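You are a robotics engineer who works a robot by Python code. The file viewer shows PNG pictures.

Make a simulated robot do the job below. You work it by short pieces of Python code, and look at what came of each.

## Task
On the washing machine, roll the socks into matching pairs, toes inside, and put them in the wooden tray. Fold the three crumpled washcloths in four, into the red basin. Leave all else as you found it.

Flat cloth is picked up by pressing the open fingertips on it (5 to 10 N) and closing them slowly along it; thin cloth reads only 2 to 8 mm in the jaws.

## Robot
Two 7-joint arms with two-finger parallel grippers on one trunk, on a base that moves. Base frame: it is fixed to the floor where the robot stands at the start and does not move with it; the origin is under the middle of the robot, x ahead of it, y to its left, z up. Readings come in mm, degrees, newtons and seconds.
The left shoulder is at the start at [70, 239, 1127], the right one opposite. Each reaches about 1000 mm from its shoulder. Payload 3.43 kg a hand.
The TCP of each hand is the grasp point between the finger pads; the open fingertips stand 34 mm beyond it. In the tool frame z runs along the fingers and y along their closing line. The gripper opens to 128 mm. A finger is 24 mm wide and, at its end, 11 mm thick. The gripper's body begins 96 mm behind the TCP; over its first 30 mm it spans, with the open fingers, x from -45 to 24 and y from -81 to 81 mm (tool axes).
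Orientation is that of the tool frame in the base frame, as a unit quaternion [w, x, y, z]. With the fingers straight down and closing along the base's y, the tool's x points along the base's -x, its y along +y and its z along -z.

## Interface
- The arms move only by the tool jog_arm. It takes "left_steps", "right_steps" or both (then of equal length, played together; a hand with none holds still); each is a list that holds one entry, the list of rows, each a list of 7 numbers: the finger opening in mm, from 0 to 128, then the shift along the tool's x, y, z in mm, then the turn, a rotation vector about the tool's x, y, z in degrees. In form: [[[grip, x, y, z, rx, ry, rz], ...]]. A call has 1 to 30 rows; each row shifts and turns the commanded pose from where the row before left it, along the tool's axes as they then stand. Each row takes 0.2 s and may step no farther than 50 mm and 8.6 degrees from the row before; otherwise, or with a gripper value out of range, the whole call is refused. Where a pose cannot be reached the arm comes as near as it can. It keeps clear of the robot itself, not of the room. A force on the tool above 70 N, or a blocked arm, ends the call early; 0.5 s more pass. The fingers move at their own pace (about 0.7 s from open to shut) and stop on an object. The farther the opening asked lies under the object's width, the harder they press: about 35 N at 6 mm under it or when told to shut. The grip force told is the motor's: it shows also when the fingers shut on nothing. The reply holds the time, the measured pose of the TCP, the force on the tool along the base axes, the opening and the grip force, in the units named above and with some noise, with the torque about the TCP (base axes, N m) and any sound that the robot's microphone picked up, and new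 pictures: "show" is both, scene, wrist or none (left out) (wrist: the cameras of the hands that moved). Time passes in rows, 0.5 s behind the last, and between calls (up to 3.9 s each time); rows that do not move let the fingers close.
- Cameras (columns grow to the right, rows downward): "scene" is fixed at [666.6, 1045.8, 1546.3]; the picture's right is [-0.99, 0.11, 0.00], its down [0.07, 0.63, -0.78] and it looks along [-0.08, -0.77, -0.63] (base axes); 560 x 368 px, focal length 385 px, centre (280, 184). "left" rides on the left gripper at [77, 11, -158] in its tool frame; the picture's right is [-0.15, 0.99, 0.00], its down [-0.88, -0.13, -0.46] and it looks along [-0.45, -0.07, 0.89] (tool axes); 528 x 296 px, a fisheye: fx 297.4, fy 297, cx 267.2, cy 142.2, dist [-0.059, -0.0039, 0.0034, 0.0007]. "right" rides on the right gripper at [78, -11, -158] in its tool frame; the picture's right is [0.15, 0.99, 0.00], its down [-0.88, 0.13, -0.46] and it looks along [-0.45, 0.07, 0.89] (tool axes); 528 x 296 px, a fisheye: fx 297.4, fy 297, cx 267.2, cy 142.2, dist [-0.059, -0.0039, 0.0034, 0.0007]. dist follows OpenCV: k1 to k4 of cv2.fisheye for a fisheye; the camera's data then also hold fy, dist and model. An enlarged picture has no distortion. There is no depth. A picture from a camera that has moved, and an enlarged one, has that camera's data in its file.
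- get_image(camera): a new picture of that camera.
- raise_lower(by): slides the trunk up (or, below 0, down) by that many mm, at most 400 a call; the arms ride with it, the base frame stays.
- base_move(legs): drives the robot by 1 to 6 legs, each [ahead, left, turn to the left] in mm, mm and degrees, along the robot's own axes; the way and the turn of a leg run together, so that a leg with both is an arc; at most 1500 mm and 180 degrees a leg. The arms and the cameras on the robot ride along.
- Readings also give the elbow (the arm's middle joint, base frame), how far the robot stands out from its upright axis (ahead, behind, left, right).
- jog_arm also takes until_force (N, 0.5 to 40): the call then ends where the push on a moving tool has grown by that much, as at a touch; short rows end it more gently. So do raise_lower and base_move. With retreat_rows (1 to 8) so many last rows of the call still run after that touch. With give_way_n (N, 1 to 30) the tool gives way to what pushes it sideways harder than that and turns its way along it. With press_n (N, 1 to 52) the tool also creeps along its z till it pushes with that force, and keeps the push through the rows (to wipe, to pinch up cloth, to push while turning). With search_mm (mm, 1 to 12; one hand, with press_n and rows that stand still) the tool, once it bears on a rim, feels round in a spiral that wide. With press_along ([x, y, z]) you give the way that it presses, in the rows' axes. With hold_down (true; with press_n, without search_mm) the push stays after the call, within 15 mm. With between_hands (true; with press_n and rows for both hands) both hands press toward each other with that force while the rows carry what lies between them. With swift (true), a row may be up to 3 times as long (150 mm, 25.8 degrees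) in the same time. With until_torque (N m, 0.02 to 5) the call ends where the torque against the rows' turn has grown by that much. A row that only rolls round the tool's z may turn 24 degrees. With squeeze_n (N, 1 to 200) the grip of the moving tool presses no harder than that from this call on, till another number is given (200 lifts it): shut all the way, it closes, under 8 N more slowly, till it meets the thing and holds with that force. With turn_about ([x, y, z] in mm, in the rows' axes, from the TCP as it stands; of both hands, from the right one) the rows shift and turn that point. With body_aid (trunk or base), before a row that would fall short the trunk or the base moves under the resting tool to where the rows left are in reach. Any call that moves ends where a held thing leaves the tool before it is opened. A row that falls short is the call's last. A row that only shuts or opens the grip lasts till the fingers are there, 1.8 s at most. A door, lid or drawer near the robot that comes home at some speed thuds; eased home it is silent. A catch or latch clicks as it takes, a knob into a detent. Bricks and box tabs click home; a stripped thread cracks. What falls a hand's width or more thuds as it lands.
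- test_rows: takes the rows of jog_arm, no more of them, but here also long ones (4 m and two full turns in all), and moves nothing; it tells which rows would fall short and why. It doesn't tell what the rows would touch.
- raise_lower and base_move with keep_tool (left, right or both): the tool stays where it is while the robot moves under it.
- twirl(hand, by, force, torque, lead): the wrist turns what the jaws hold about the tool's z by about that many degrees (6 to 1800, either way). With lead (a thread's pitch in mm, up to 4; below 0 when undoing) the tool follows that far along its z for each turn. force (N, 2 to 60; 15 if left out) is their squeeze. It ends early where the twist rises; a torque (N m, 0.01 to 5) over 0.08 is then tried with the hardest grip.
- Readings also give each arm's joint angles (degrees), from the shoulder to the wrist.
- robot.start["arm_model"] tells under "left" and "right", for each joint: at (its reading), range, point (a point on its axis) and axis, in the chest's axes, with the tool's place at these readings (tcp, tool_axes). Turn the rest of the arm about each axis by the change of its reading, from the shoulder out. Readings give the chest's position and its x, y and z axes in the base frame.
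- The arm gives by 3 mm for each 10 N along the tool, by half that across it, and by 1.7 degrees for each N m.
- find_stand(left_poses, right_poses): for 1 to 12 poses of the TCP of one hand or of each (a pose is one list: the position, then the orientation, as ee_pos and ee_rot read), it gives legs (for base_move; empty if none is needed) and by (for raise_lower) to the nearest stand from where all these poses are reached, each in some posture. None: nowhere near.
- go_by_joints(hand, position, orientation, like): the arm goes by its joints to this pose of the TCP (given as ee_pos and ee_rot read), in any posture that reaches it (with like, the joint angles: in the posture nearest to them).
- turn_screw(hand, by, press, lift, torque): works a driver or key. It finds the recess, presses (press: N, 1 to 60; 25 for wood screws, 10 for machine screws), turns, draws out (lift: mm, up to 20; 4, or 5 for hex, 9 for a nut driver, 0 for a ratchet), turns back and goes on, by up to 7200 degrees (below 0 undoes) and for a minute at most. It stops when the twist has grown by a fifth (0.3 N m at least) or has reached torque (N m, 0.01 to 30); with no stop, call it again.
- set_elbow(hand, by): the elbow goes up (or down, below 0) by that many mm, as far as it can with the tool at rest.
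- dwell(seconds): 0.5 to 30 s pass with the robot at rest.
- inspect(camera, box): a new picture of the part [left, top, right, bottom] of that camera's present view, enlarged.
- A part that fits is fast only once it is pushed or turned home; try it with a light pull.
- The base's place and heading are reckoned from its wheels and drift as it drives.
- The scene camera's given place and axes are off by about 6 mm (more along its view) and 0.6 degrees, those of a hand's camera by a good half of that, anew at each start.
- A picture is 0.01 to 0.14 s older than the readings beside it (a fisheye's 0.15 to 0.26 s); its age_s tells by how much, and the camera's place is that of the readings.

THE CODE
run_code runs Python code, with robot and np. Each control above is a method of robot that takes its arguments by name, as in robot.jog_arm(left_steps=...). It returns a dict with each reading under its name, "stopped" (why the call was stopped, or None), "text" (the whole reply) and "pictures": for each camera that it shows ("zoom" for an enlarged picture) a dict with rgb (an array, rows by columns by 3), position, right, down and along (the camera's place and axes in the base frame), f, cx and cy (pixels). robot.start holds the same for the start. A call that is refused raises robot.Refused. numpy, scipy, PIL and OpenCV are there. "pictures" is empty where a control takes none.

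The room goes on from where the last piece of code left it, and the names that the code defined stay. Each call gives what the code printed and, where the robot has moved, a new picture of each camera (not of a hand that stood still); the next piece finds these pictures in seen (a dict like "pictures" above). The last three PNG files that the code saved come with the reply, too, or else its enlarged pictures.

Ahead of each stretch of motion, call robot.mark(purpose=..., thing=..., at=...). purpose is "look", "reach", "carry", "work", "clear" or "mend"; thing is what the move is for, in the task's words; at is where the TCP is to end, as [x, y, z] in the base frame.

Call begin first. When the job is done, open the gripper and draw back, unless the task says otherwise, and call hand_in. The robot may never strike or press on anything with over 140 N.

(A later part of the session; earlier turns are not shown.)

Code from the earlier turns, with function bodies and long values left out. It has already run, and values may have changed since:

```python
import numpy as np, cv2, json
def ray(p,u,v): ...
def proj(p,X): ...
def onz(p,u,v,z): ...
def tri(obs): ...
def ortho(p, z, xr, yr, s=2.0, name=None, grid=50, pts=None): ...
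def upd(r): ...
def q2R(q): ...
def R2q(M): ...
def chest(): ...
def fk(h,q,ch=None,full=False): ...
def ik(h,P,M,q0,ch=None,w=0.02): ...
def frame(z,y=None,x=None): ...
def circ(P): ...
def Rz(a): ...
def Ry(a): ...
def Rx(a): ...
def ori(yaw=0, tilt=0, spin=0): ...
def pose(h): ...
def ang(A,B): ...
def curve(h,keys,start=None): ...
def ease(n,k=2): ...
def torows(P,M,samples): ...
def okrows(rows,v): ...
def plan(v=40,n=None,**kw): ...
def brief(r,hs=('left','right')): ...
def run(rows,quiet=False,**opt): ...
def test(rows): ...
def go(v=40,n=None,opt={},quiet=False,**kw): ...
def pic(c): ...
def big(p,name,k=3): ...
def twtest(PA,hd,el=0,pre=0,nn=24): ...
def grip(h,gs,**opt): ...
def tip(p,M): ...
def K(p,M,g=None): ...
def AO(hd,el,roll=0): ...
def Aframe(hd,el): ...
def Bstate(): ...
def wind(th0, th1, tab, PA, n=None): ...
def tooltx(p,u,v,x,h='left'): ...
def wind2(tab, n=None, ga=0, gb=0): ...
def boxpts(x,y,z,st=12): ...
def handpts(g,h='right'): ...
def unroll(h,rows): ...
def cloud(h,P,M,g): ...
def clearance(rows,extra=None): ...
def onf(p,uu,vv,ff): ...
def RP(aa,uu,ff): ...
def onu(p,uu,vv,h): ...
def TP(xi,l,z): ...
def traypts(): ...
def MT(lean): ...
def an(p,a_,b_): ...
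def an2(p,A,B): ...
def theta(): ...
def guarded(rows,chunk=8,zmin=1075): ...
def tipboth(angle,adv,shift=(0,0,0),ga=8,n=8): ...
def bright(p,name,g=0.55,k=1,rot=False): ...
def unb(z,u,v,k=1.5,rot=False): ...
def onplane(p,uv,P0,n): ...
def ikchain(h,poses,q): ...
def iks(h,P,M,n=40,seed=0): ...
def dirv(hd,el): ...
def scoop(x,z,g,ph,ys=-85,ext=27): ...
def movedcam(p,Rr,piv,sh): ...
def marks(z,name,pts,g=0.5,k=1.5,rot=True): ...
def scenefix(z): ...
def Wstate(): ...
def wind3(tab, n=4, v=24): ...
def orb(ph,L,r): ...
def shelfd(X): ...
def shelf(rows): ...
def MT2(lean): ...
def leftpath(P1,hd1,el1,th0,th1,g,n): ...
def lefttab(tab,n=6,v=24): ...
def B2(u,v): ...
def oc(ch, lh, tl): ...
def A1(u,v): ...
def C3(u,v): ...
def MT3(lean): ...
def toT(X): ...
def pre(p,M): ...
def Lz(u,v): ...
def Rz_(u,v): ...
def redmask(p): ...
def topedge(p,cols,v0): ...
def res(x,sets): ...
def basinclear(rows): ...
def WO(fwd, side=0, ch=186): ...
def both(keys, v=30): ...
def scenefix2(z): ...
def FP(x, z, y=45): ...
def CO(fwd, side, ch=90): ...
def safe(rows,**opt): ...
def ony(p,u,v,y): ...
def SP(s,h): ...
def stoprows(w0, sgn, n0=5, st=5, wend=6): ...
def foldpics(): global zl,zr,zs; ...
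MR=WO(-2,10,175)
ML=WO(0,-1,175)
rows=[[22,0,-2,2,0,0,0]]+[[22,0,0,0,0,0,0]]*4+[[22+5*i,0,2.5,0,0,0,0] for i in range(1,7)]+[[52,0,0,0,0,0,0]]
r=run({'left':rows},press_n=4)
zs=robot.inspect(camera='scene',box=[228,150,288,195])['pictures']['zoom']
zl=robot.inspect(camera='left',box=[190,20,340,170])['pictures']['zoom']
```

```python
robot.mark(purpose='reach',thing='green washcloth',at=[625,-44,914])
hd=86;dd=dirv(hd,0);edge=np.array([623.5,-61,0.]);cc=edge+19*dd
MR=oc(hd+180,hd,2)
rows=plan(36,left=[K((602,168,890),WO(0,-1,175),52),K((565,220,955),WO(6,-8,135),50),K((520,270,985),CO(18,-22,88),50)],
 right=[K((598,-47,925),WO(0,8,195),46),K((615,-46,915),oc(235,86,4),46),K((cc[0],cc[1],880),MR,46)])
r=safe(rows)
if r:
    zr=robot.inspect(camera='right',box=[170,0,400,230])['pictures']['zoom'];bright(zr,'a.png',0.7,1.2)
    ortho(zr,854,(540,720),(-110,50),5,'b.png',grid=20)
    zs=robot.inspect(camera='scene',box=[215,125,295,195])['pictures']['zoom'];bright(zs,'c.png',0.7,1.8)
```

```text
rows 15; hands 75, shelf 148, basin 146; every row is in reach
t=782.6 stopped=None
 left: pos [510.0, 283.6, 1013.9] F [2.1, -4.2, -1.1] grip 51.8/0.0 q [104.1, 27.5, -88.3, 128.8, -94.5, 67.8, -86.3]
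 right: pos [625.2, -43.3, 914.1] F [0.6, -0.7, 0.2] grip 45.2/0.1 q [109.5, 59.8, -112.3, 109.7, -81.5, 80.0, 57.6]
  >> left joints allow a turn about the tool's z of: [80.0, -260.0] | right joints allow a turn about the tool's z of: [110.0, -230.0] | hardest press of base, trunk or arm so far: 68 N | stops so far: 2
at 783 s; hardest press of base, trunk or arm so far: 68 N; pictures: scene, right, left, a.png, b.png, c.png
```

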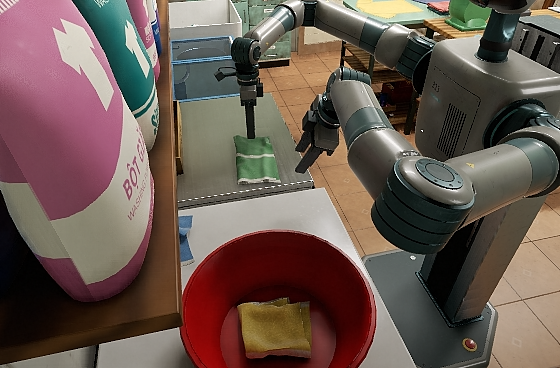

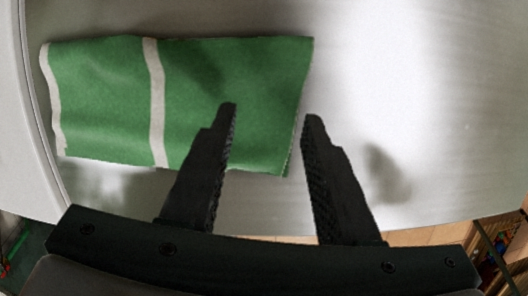

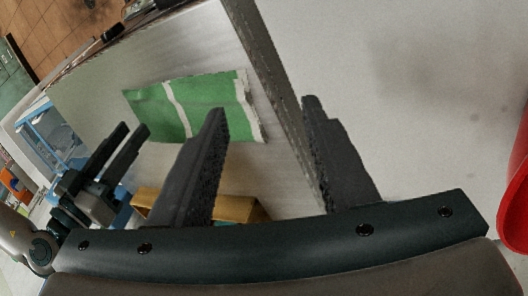

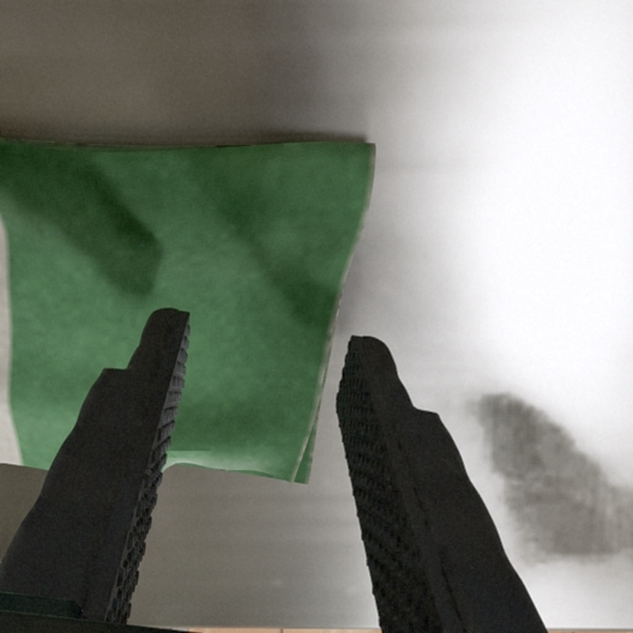

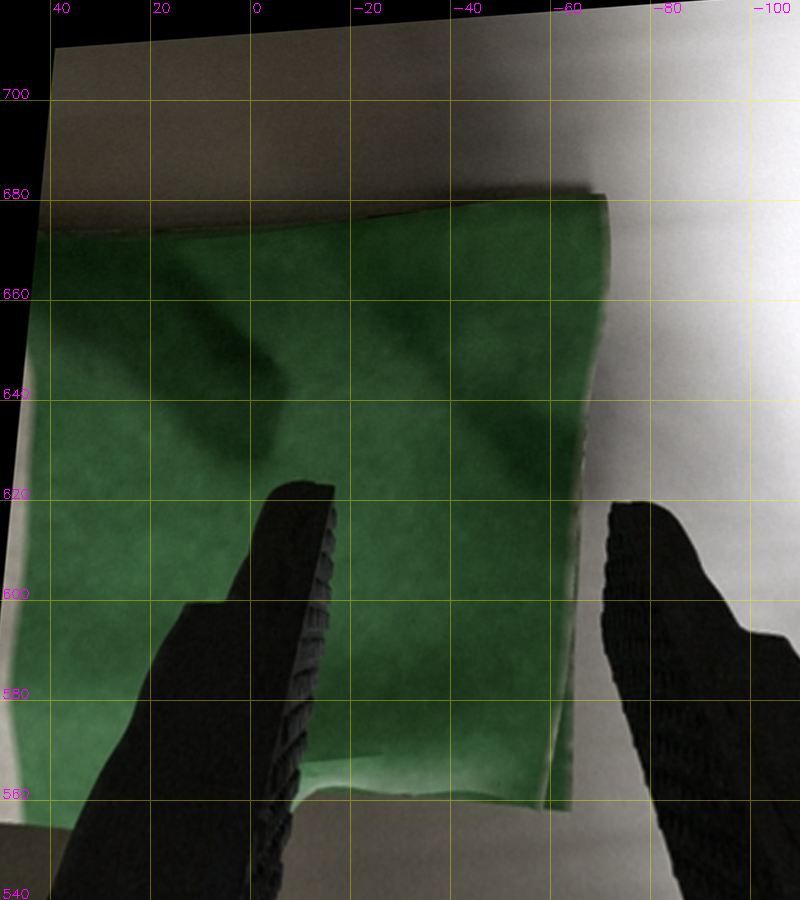

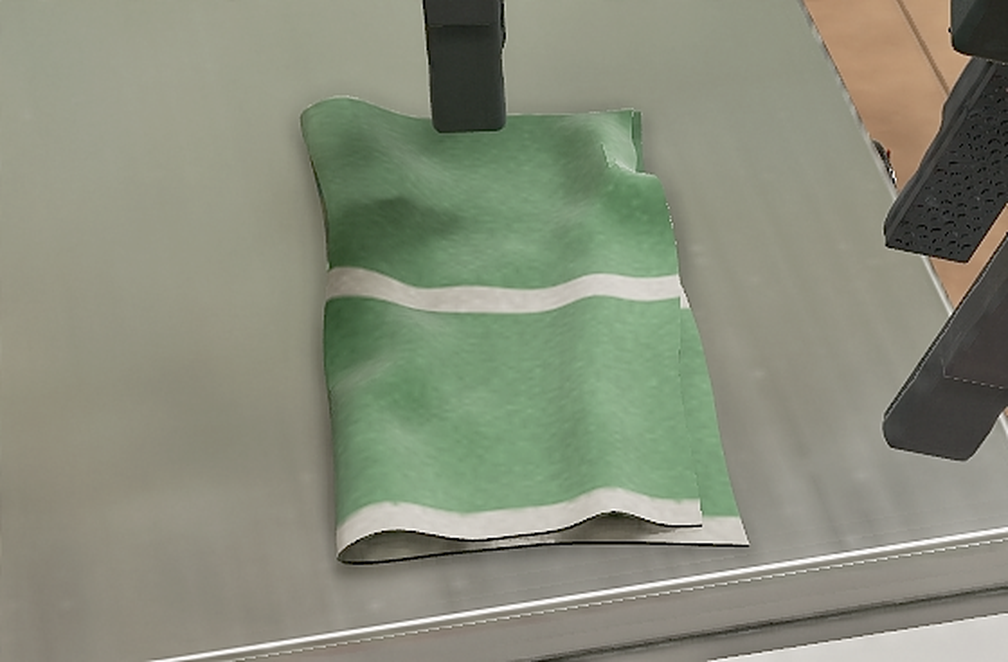

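```python
robot.mark(purpose='reach',thing='green washcloth',at=[623,-23,886])
r=run(plan(15,right=[K((621.6,-43.5,855),MR,46)]),quiet=True)
r=run({'right':stoprows(46,-1,wend=5)},press_n=7,squeeze_n=25)
zr=robot.inspect(camera='right',box=[190,30,370,210])['pictures']['zoom'];bright(zr,'a.png',0.7,1.2)
zs=robot.inspect(camera='scene',box=[215,125,295,195])['pictures']['zoom'];bright(zs,'c.png',0.7,1.8)
```

```text
t=787.3 stopped=None
 right: pos [623.0, -23.4, 885.6] F [-0.1, -0.9, 5.6] grip 6.3/20.0 q [107.3, 57.6, -114.0, 111.0, -83.9, 76.3, 60.9]
  >> right joints allow a turn about the tool's z of: [110.0, -230.0] | hardest press of base, trunk or arm so far: 68 N | stops so far: 2
at 787 s; hardest press of base, trunk or arm so far: 68 N; pictures: scene, right, a.png, c.png
```

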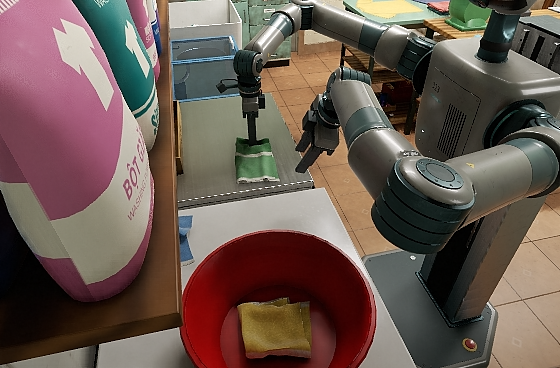

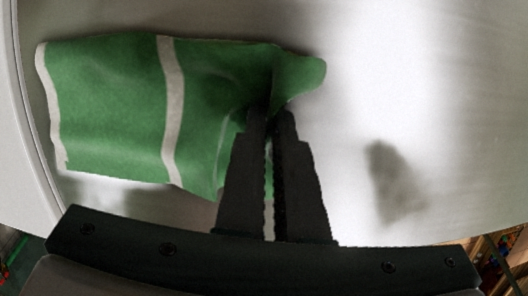

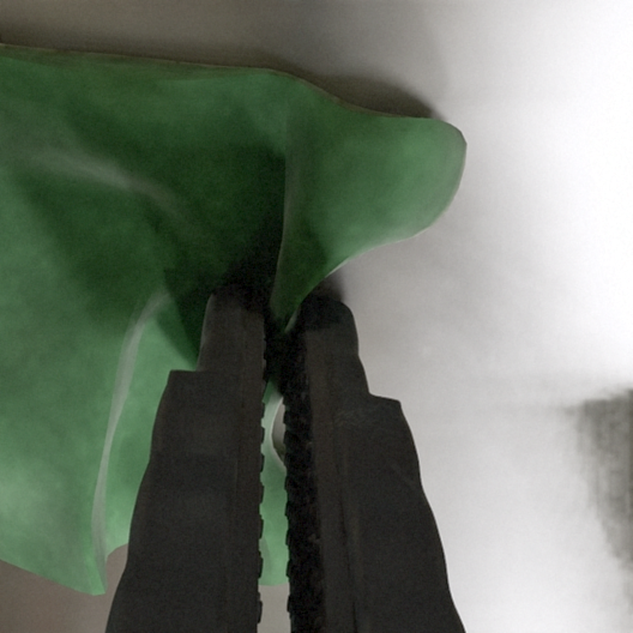

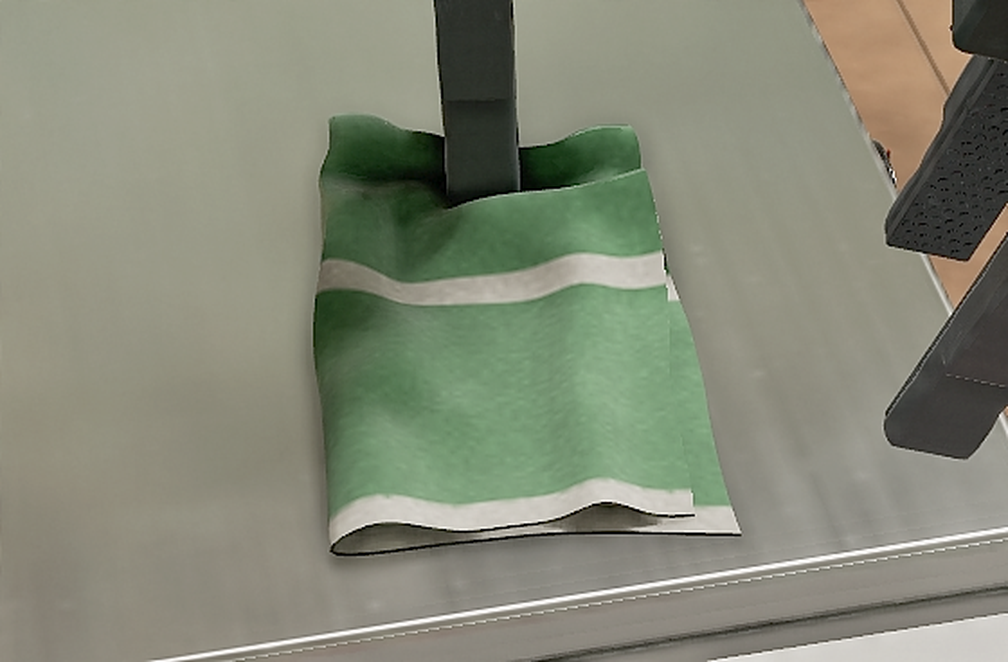

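```python
robot.mark(purpose='work',thing='green washcloth',at=[604,-20,1109])
rows=plan(30,right=[K((620,-8,920),oc(266,86,0),0),K((612,-5,1005),oc(265,86,0),0),K((604,-20,1075),oc(264,86,0),0)])
r=safe(rows)
zs=robot.inspect(camera='scene',box=[200,60,320,170])['pictures']['zoom'];bright(zs,'c.png',0.6,1.8)
zc=robot.inspect(camera='right',box=[225,0,335,120])['pictures']['zoom'];bright(zc,'a.png',0.6,1.2)
P,M=pose('right');print(P+34*M[:,2])
```

```text
rows 9; hands 174, shelf 119, basin 409; every row is in reach
t=789.7 stopped=None
 right: pos [603.7, -19.5, 1106.2] F [0.8, 0.3, -1.2] grip 6.3/19.6 q [126.7, 54.3, -106.0, 105.5, -66.4, 98.3, 61.8]
  >> right joints allow a turn about the tool's z of: [120.0, -240.0] | hardest press of base, trunk or arm so far: 68 N | stops so far: 2
[ 603.69320343  -19.63579542 1072.20027186]
at 790 s; hardest press of base, trunk or arm so far: 68 N; pictures: scene, right, c.png, a.png
```

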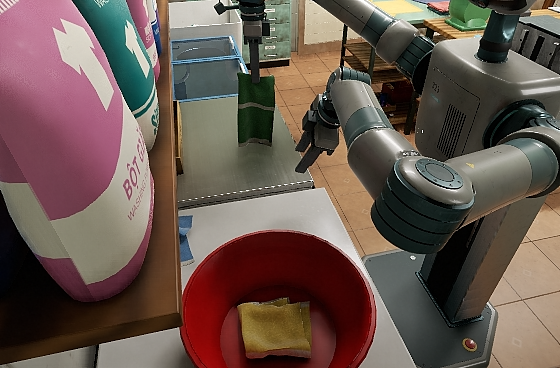

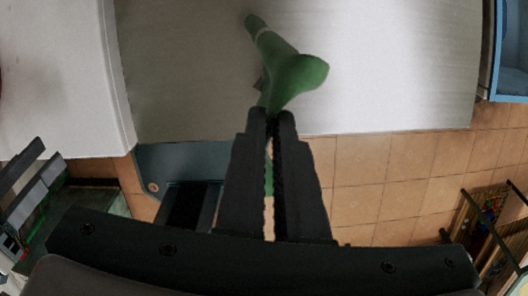

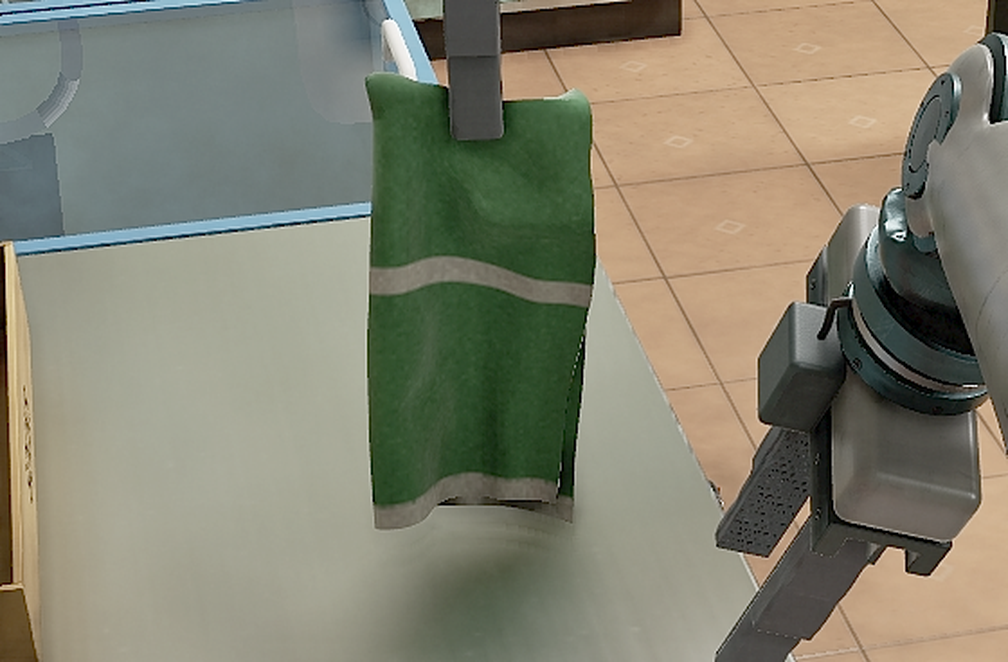

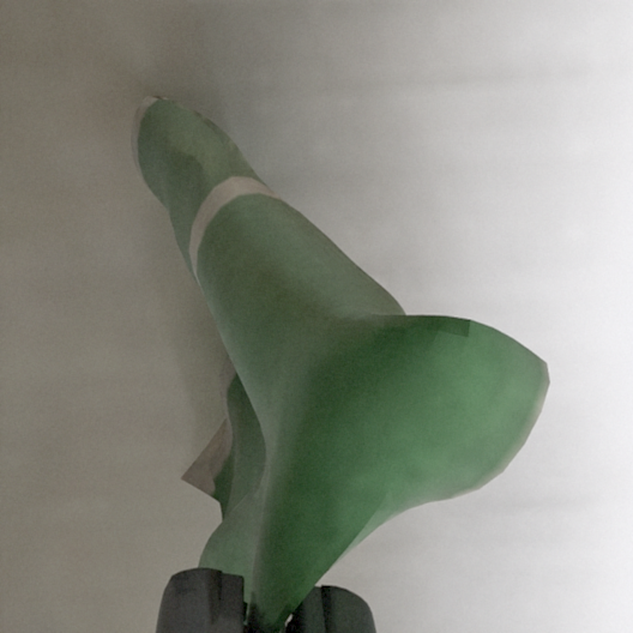

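```python
zs_=scenefix2(zs);print(ony(zs_,*unb(zs_,378,528,1.8),5).round(1),ony(zs_,*unb(zs_,470,504,1.8),-20).round(1))
o0=np.array([604,-20,852.]);MR=oc(264,84,0)
robot.mark(purpose='work',thing='green washcloth',at=list(SP(138,84+34)))
rows=plan(20,right=[K(SP(16,204),MR,0),K(SP(62,162),MR,0),K(SP(110,113),MR,0),K(SP(138,84),MR,0)])
r=safe(rows)
z=robot.inspect(camera='left',box=[60,40,260,240])['pictures']['zoom'];bright(z,'a.png',0.7,1.2,True)
zs=robot.inspect(camera='scene',box=[205,105,305,190])['pictures']['zoom'];bright(zs,'b.png',0.7,1.5)
zr=robot.inspect(camera='right',box=[220,0,440,200])['pictures']['zoom'];ortho(zr,854,(500,720),(-60,180),3.5,'c.png',grid=20)
```

```text
[671.8   5.  858.4] [621.5 -20.  853.8]
rows 10; hands 73, shelf 117, basin 291; every row is in reach
t=792.9 stopped=None
 right: pos [618.8, 117.7, 970.5] F [0.2, 0.2, 1.1] grip 6.3/19.8 q [112.9, 40.2, -108.6, 109.5, -74.8, 80.9, 77.7]
  >> right joints allow a turn about the tool's z of: [110.0, -250.0] | hardest press of base, trunk or arm so far: 68 N | stops so far: 2
at 793 s; hardest press of base, trunk or arm so far: 68 N; pictures: scene, right, a.png, b.png, c.png
```

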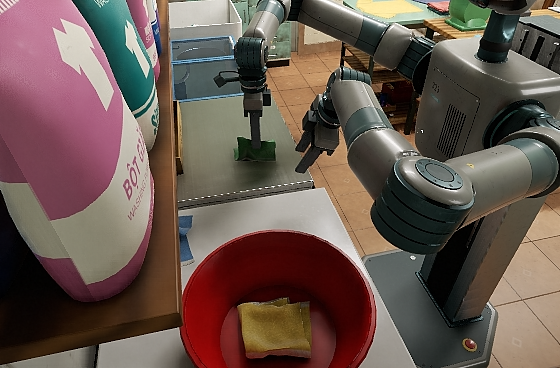

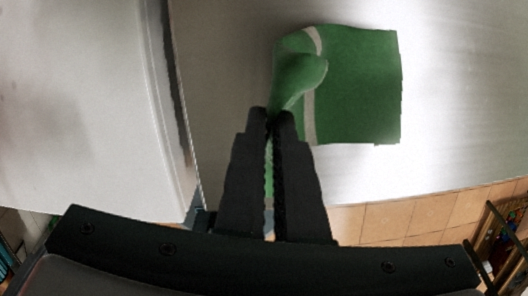

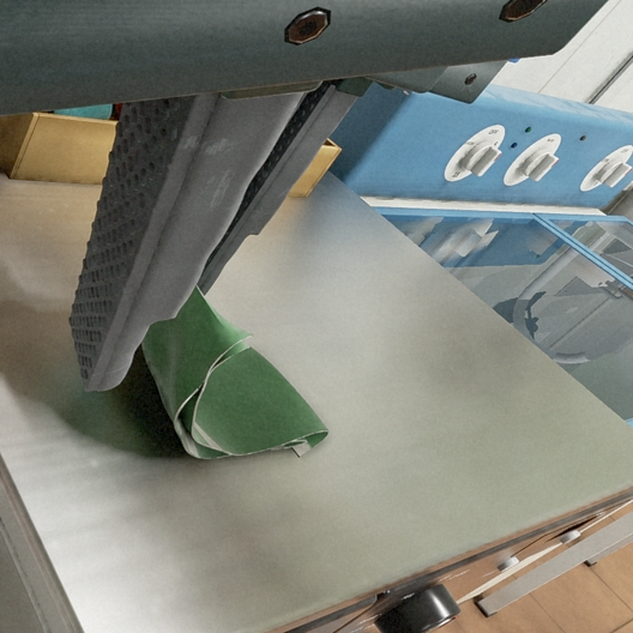

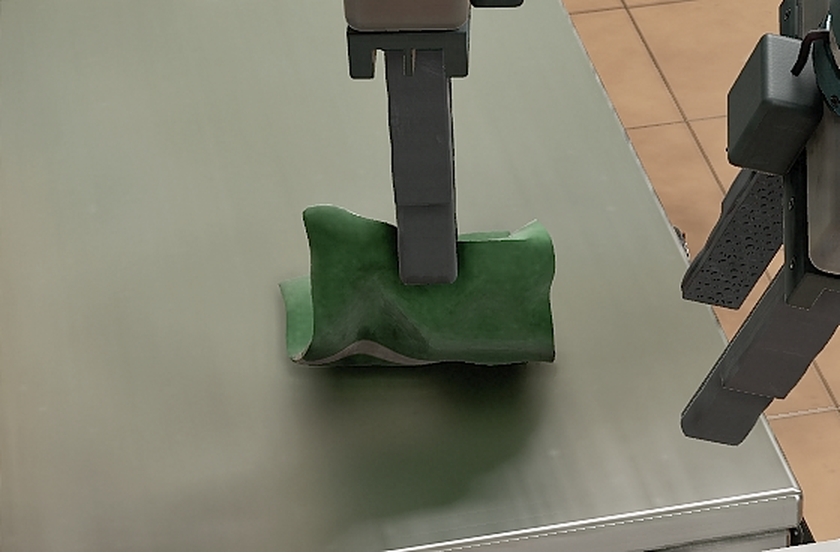

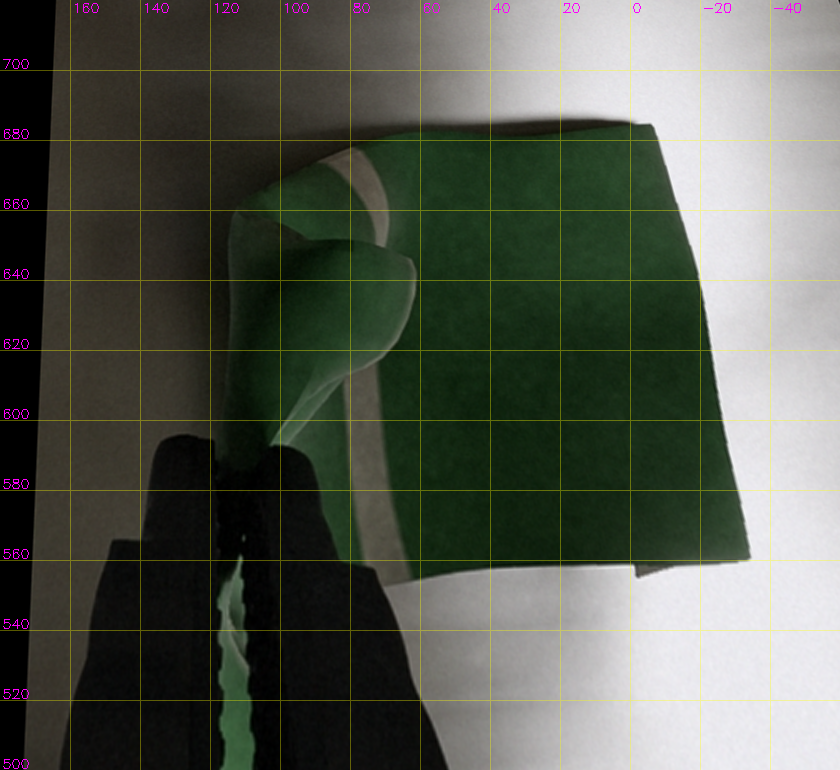

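```python
robot.mark(purpose='mend',thing='green washcloth',at=[620,170,1101])
rows=plan(30,right=[K((620,145,990),oc(268,88,0),0),K((620,170,1067),oc(274,94,0),0)],
 left=[K((505,380,1030),CO(18,-22,88),50),K((500,500,1040),CO(18,-24,88),50)])
r=safe(rows)
if r:
    z=robot.inspect(camera='left',box=[60,40,260,240])['pictures']['zoom'];bright(z,'a.png',0.7,1.2,True)
    zs=robot.inspect(camera='scene',box=[200,100,320,215])['pictures']['zoom'];bright(zs,'b.png',0.6,1.8)
    zr=robot.inspect(camera='right',box=[190,0,350,140])['pictures']['zoom'];bright(zr,'c.png',0.6,1.3)
```

```text
rows 9; hands 80, shelf 86, basin 47; every row is in reach
t=796.1 stopped=None
 right: pos [619.7, 170.1, 1100.4] F [0.3, 0.1, -0.2] grip 6.3/19.7 q [120.8, 32.3, -101.4, 99.1, -63.7, 91.7, 66.5]
 left: pos [491.2, 513.2, 1068.3] F [1.1, -4.2, -1.4] grip 51.8/0.1 q [105.3, 62.9, -80.8, 130.2, -73.4, 72.7, -121.7]
  >> left joints allow a turn about the tool's z of: [50.0, -300.0] | right joints allow a turn about the tool's z of: [130.0, -240.0] | hardest press of base, trunk or arm so far: 68 N | stops so far: 2
at 797 s; hardest press of base, trunk or arm so far: 68 N; pictures: scene, right, left, a.png, b.png, c.png
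```

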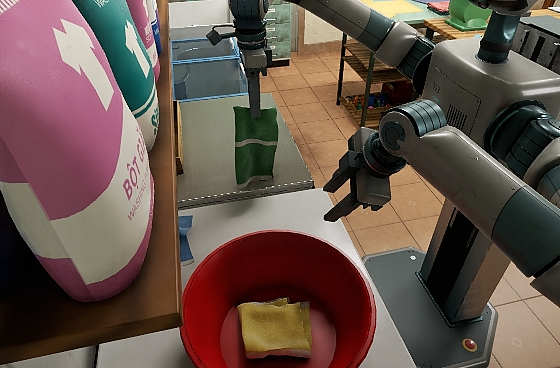

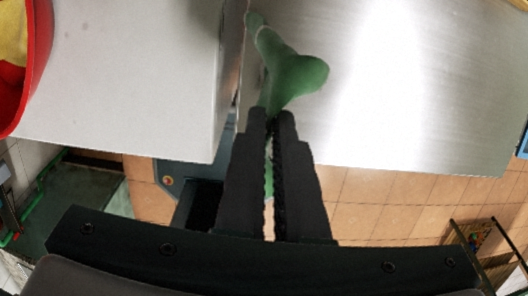

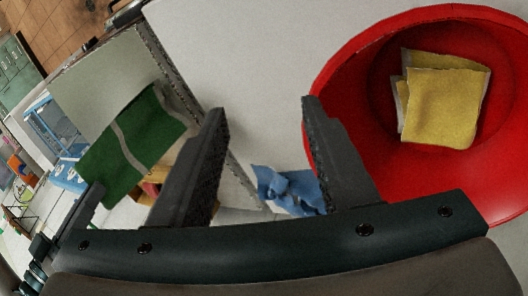

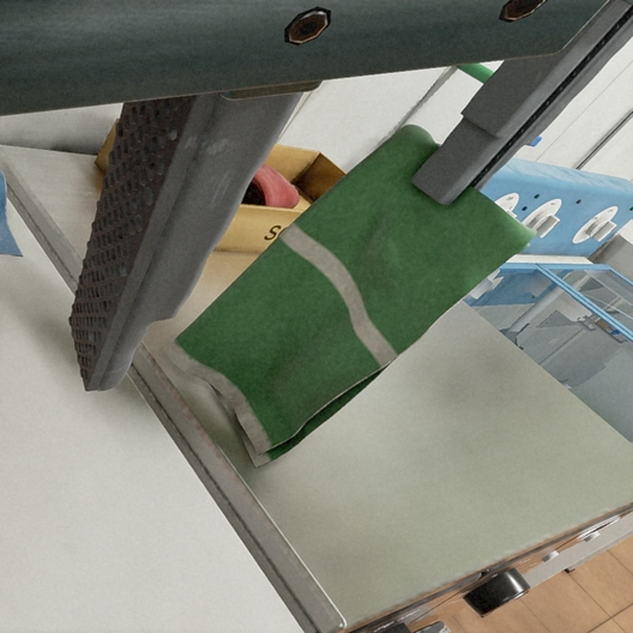

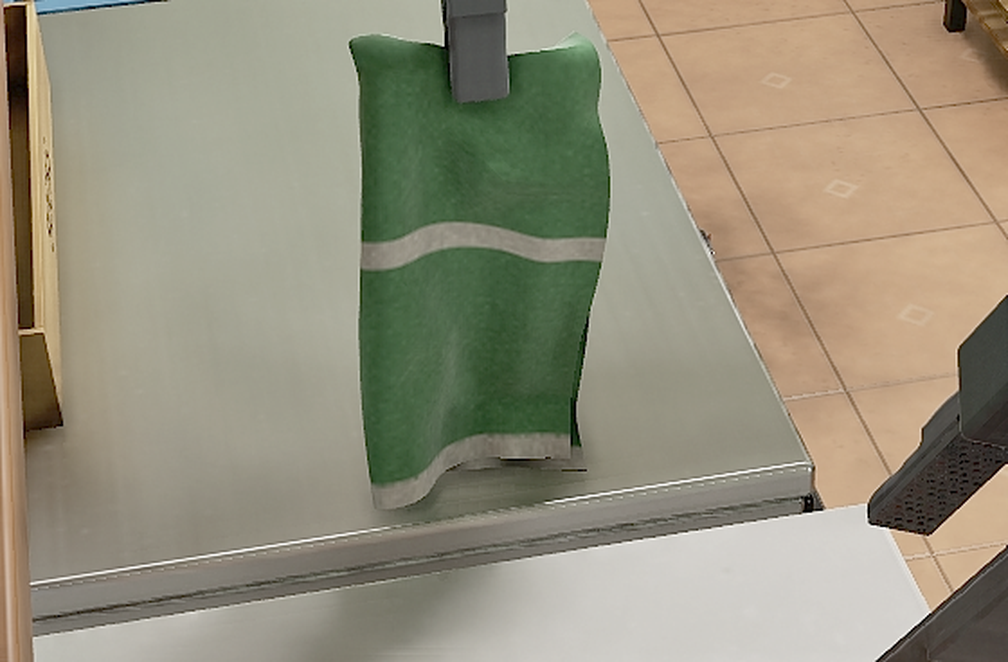

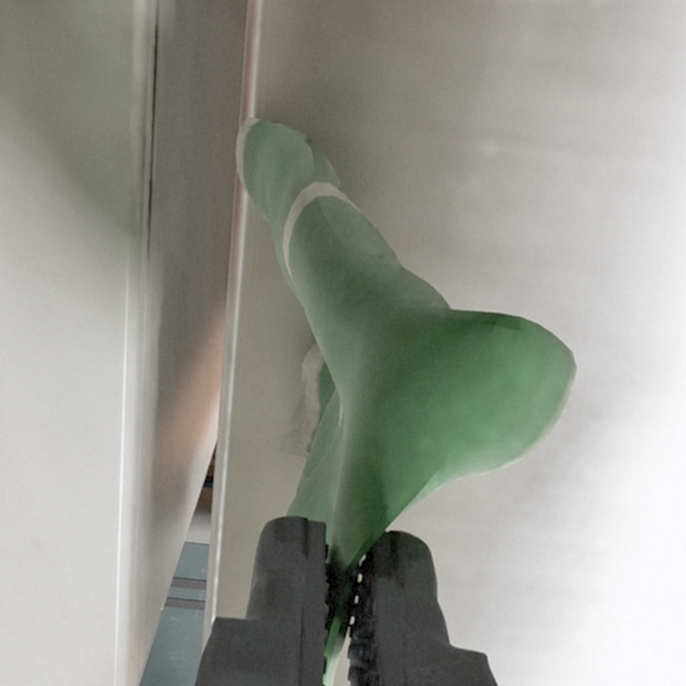

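```python
for nm,(u,v) in dict(w1=(248,10),w2=(213,610),e1=(157,10),e2=(134,620),e1b=(140,10),e2b=(118,620)).items(): print(nm,onz(zr,*unb(zr,u,v,1.3),850).round(1))
for nm,(u,v) in dict(far=(248,120),mid=(308,350),near=(297,450)).items(): print(nm,onz(zr,*unb(zr,u,v,1.3),853).round(1))
zs_=scenefix2(zs)
for nm,(u,v) in dict(far=(378,508),mid=(480,457),near=(570,458),near2=(587,470)).items(): print(nm,onz(zs_,*unb(zs_,u,v,1.8),853).round(1))
```

```text
w1 [709.1 217.  850. ]
w2 [499.3 191.9 850. ]
e1 [702.8 245.2 850. ]
e2 [487.9 222.4 850. ]
e1b [701.6 250.5 850. ]
e2b [486.5 228.7 850. ]
far [678.2 211.  853. ]
mid [609.7 176.2 853. ]
near [572.7 172.5 853. ]
far [680.  202.2 853. ]
mid [627.9 167.4 853. ]
near [582.9 173.2 853. ]
near2 [575.3 183.7 853. ]
at 797 s; hardest press of base, trunk or arm so far: 68 N; pictures: none, as the robot has not moved
```

```python
robot.mark(purpose='mend',thing='green washcloth',at=[621,206,1076])
MR=oc(266,86,0)
rows=plan(16,right=[K((620,200,1069),MR,0),K((621,206,1043),MR,0)])
r=safe(rows)
zs=robot.inspect(camera='scene',box=[200,100,320,215])['pictures']['zoom'];bright(zs,'b.png',0.6,1.8)
zr=robot.inspect(camera='right',box=[190,0,350,140])['pictures']['zoom'];bright(zr,'c.png',0.6,1.3)
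```

```text
rows 5; hands 208, shelf 79, basin 267; every row is in reach
t=798.4 stopped=None
 right: pos [620.9, 206.3, 1077.2] F [0.0, -0.1, 0.5] grip 6.3/19.6 q [119.8, 28.0, -103.5, 98.8, -64.4, 87.7, 76.8]
  >> right joints allow a turn about the tool's z of: [120.0, -250.0] | hardest press of base, trunk or arm so far: 68 N | stops so far: 2
at 799 s; hardest press of base, trunk or arm so far: 68 N; pictures: scene, right, b.png, c.png
```

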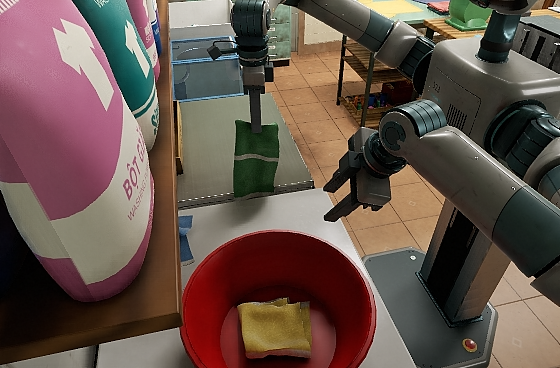

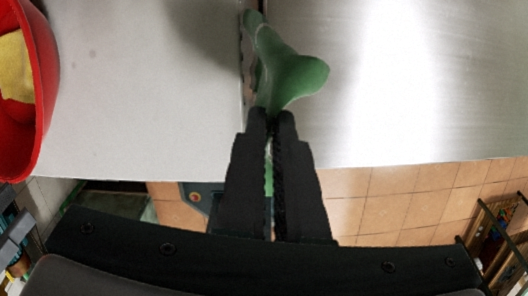

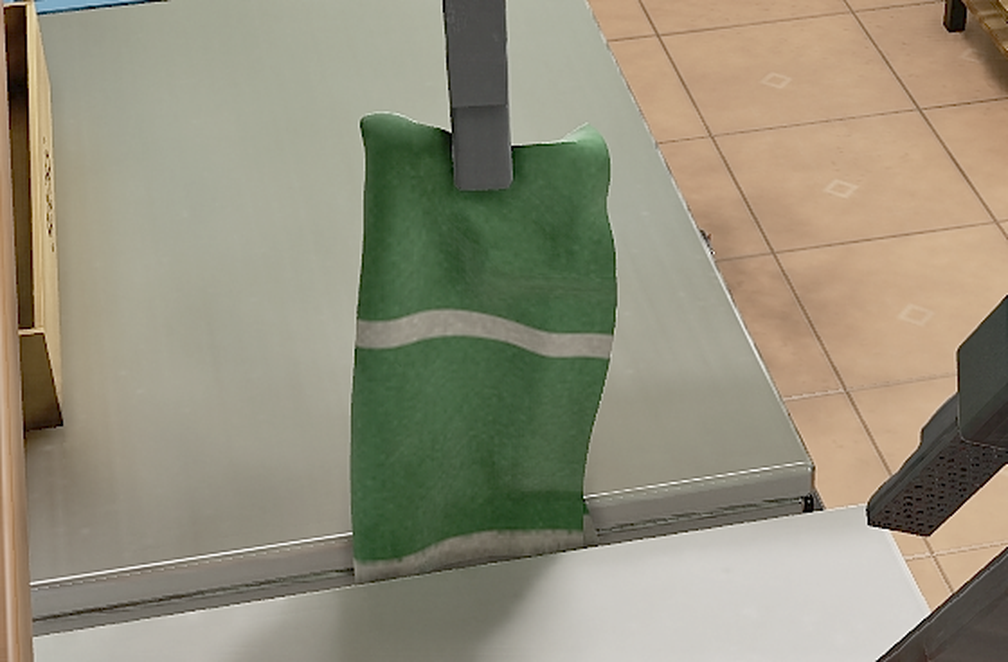

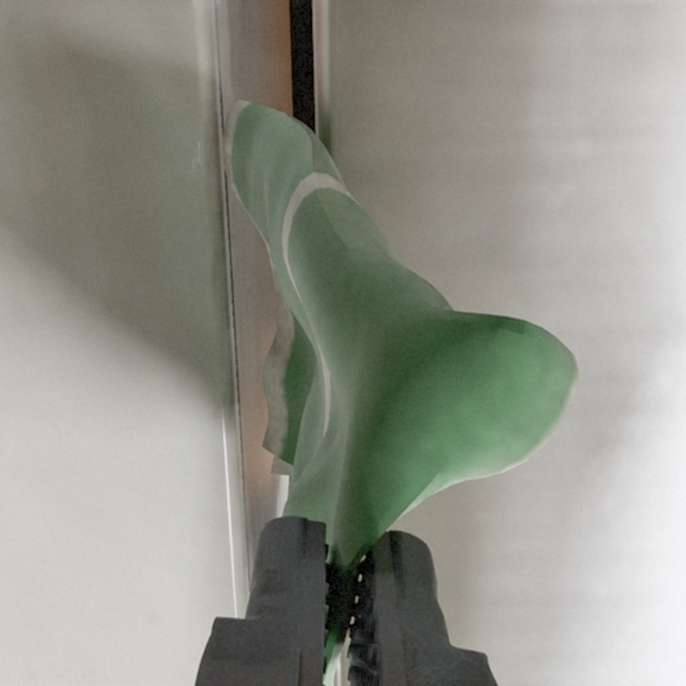

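```python
robot.mark(purpose='work',thing='green washcloth',at=[632,395,970])
rows=plan(18,right=[K((622,245,1036),MR,0),K((625,305,1024),MR,0),K((629,355,980),MR,0),K((632,396,936),MR,0)],
 left=[K((480,560,1050),CO(18,-24,88),50)])
r=safe(rows)
if r:
    z=robot.inspect(camera='left',box=[100,40,300,240])['pictures']['zoom'];bright(z,'a.png',0.7,1.2,True)
    zs=robot.inspect(camera='scene',box=[190,160,310,250])['pictures']['zoom'];bright(zs,'b.png',0.7,1.5)
    zr=robot.inspect(camera='right',box=[220,0,440,200])['pictures']['zoom'];ortho(zr,854,(520,740),(210,450),3.5,'c.png',grid=20)
```

```text
rows 13; hands 111, shelf 73, basin 46; every row is in reach
t=802.0 stopped=None
 right: pos [633.3, 396.5, 970.7] F [0.4, -0.2, -0.4] grip 6.3/19.4 q [109.3, 4.0, -105.9, 81.5, -68.7, 79.1, 83.1]
 left: pos [470.9, 574.4, 1079.9] F [1.9, -4.6, -1.6] grip 51.8/0.0 q [105.2, 71.0, -77.9, 128.6, -68.1, 77.5, -130.7]
  >> left joints allow a turn about the tool's z of: [40.0, -310.0] | right joints allow a turn about the tool's z of: [110.0, -250.0] | hardest press of base, trunk or arm so far: 68 N | stops so far: 2
at 802 s; hardest press of base, trunk or arm so far: 68 N; pictures: scene, right, left, a.png, b.png, c.png
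```

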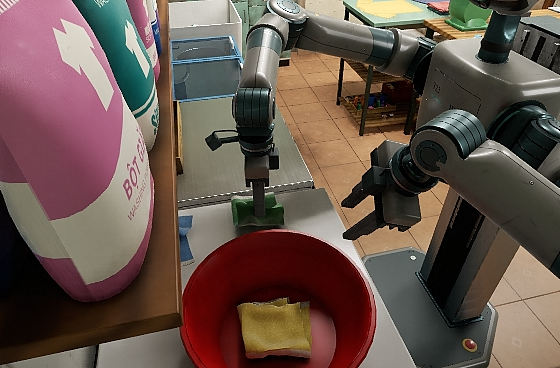

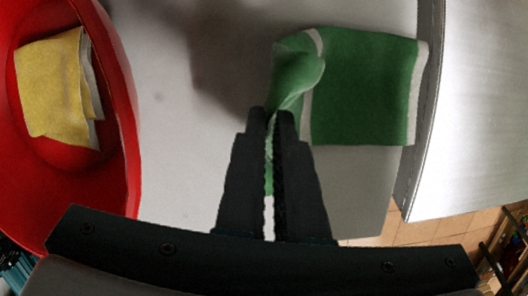

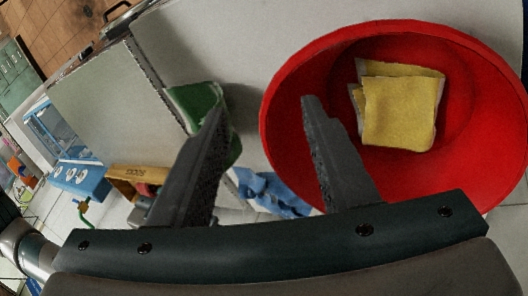

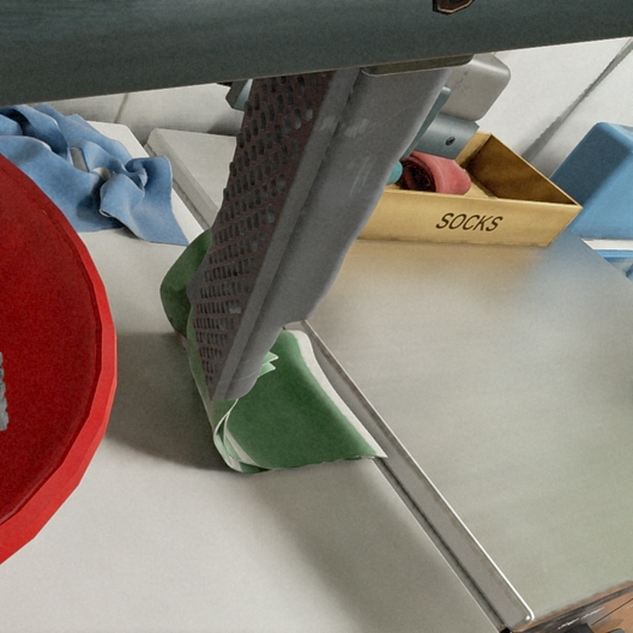

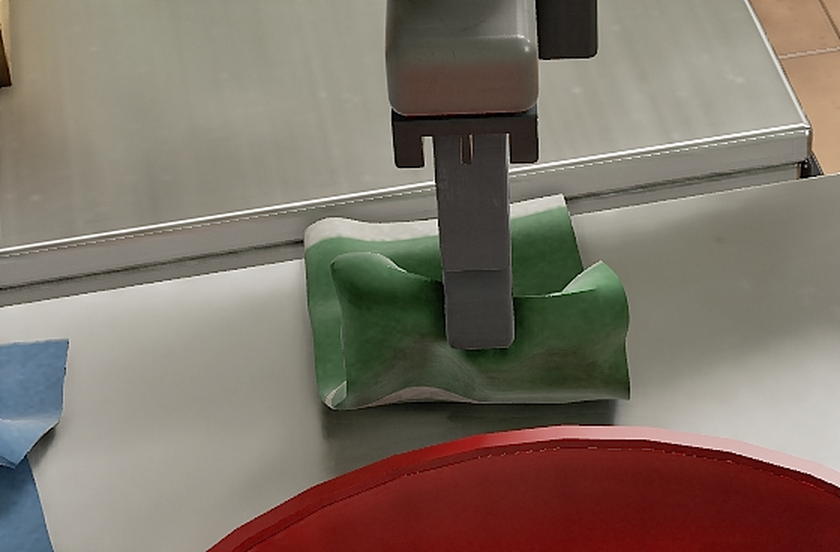

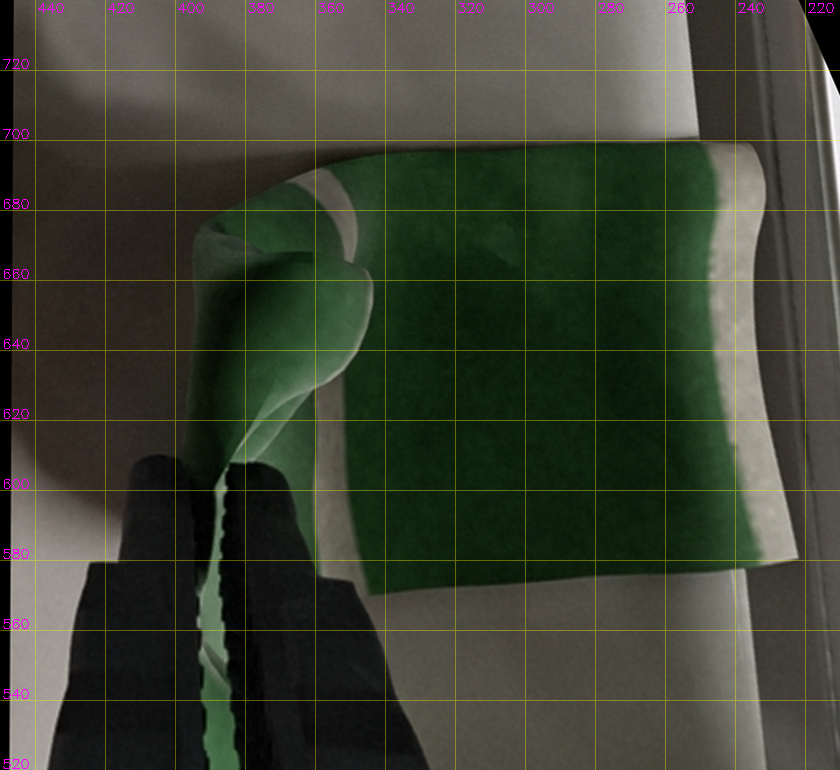

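```python
robot.mark(purpose='work',thing='green washcloth',at=[640,266,906])
MR2=oc(272,272,8)
rows=plan(18,right=[K((635,355,940),oc(268,268,3),0),K((638,305,918),oc(270,270,6),0),K((640,262,873),MR2,0)])
r=safe(rows)
if r:
    z=robot.inspect(camera='left',box=[130,50,260,180])['pictures']['zoom'];bright(z,'a.png',0.7,1.2,True)
    zs=robot.inspect(camera='scene',box=[210,175,300,240])['pictures']['zoom'];bright(zs,'b.png',0.7,1.5)
    zr=robot.inspect(camera='right',box=[120,0,380,220])['pictures']['zoom'];ortho(zr,856,(540,740),(190,400),4,'c.png',grid=20)
```

```text
rows 10; hands 115, shelf 90, basin 65; every row is in reach
t=804.5 stopped=None
 right: pos [639.7, 266.5, 906.4] F [0.2, -0.6, 0.1] grip 6.3/19.5 q [107.6, 15.2, -113.1, 93.8, -75.2, 78.9, 77.4]
  >> right joints allow a turn about the tool's z of: [110.0, -250.0] | hardest press of base, trunk or arm so far: 68 N | stops so far: 2
at 804 s; hardest press of base, trunk or arm so far: 68 N; pictures: scene, right, a.png, b.png, c.png
```

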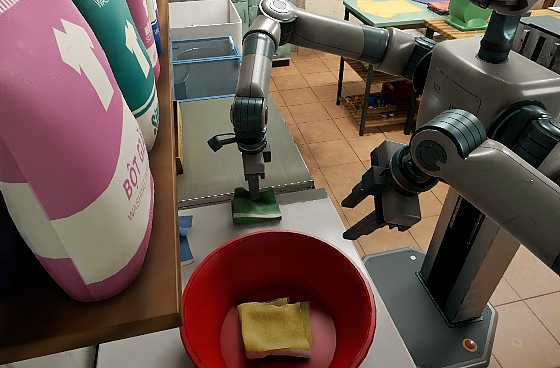

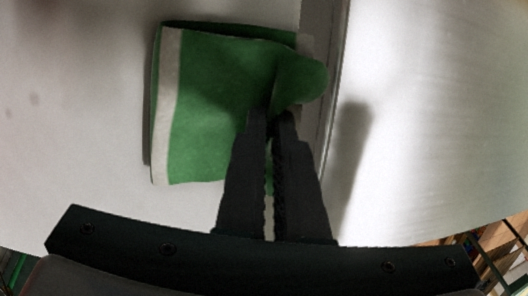

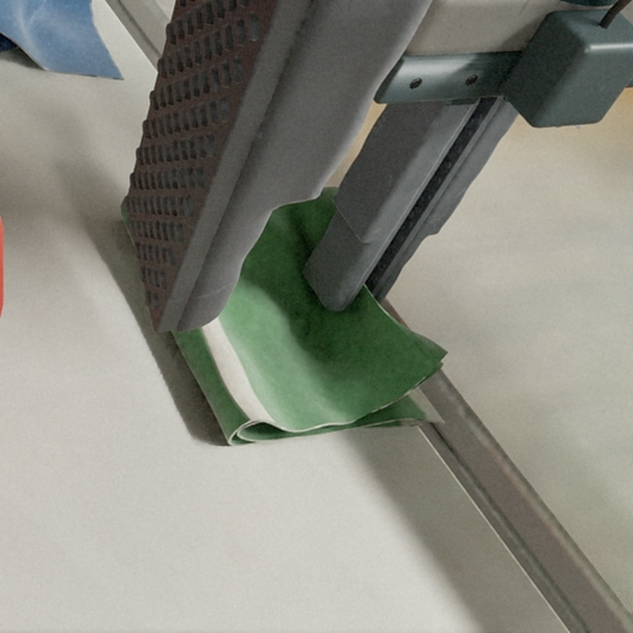

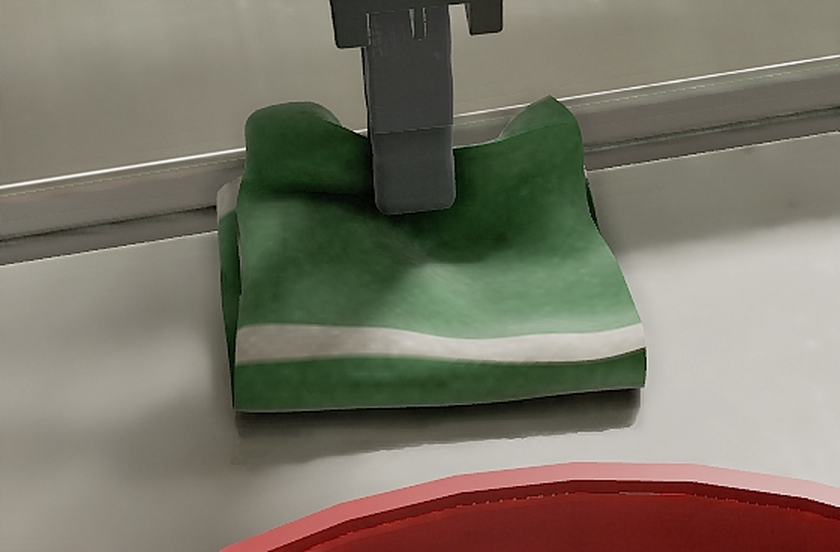

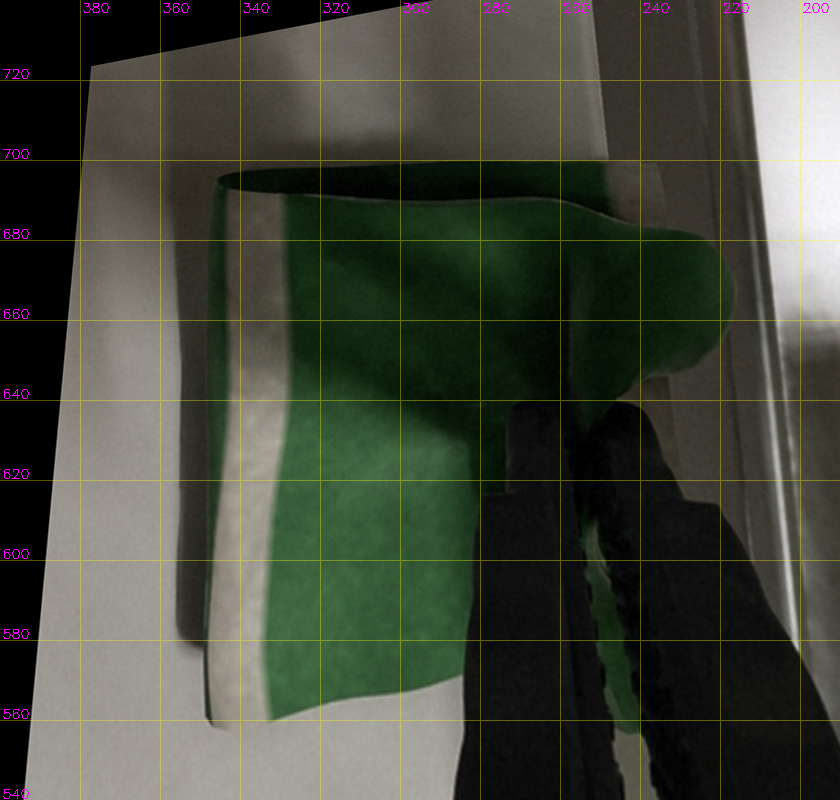

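```python
robot.mark(purpose='clear',thing='green washcloth',at=[640,90,990])
rows=plan(26,right=[K((640,253,874),MR2,24),K((640,243,882),MR2,44),K((640,232,925),oc(268,268,2),46),K((640,105,958),oc(235,84,10),46)])
r=safe(rows)
robot.mark(purpose='reach',thing='green washcloth',at=[632,332,930])
ML=CO(0,-3.5,91)
rows=plan(40,left=[K((560,440,1025),CO(8,-10,90),50),K((625,345,945),CO(0,-4,91),50),K((632,330,895),ML,50)])
r=safe(rows)
if r:
    zl=robot.inspect(camera='left',box=[130,0,370,240])['pictures']['zoom'];bright(zl,'a.png',0.7,1.2,True)
    ortho(zl,860,(540,740),(200,400),4,'c.png',grid=20)
    zs=robot.inspect(camera='scene',box=[210,175,300,240])['pictures']['zoom'];bright(zs,'b.png',0.7,1.5)
```

```text
rows 11; hands 198, shelf 100, basin 127; every row is in reach
t=807.1 stopped=None
 right: pos [640.0, 98.8, 991.0] F [0.4, 0.7, -0.2] grip 45.5/0.0 q [116.1, 46.0, -111.2, 107.0, -70.0, 73.6, 97.1]
  >> right joints allow a turn about the tool's z of: [90.0, -270.0] | hardest press of base, trunk or arm so far: 68 N | stops so far: 2
rows 10; hands 94, shelf 105, basin 44; every row is in reach
t=810.4 stopped=None
 left: pos [630.8, 331.7, 928.7] F [1.5, -1.2, 0.1] grip 51.8/0.0 q [98.9, 18.1, -96.4, 94.3, -80.6, 82.4, -110.1]
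  >> left joints allow a turn about the tool's z of: [60.0, -310.0] | hardest press of base, trunk or arm so far: 68 N | stops so far: 2
at 810 s; hardest press of base, trunk or arm so far: 68 N; pictures: scene, right, left, a.png, c.png, b.png
```

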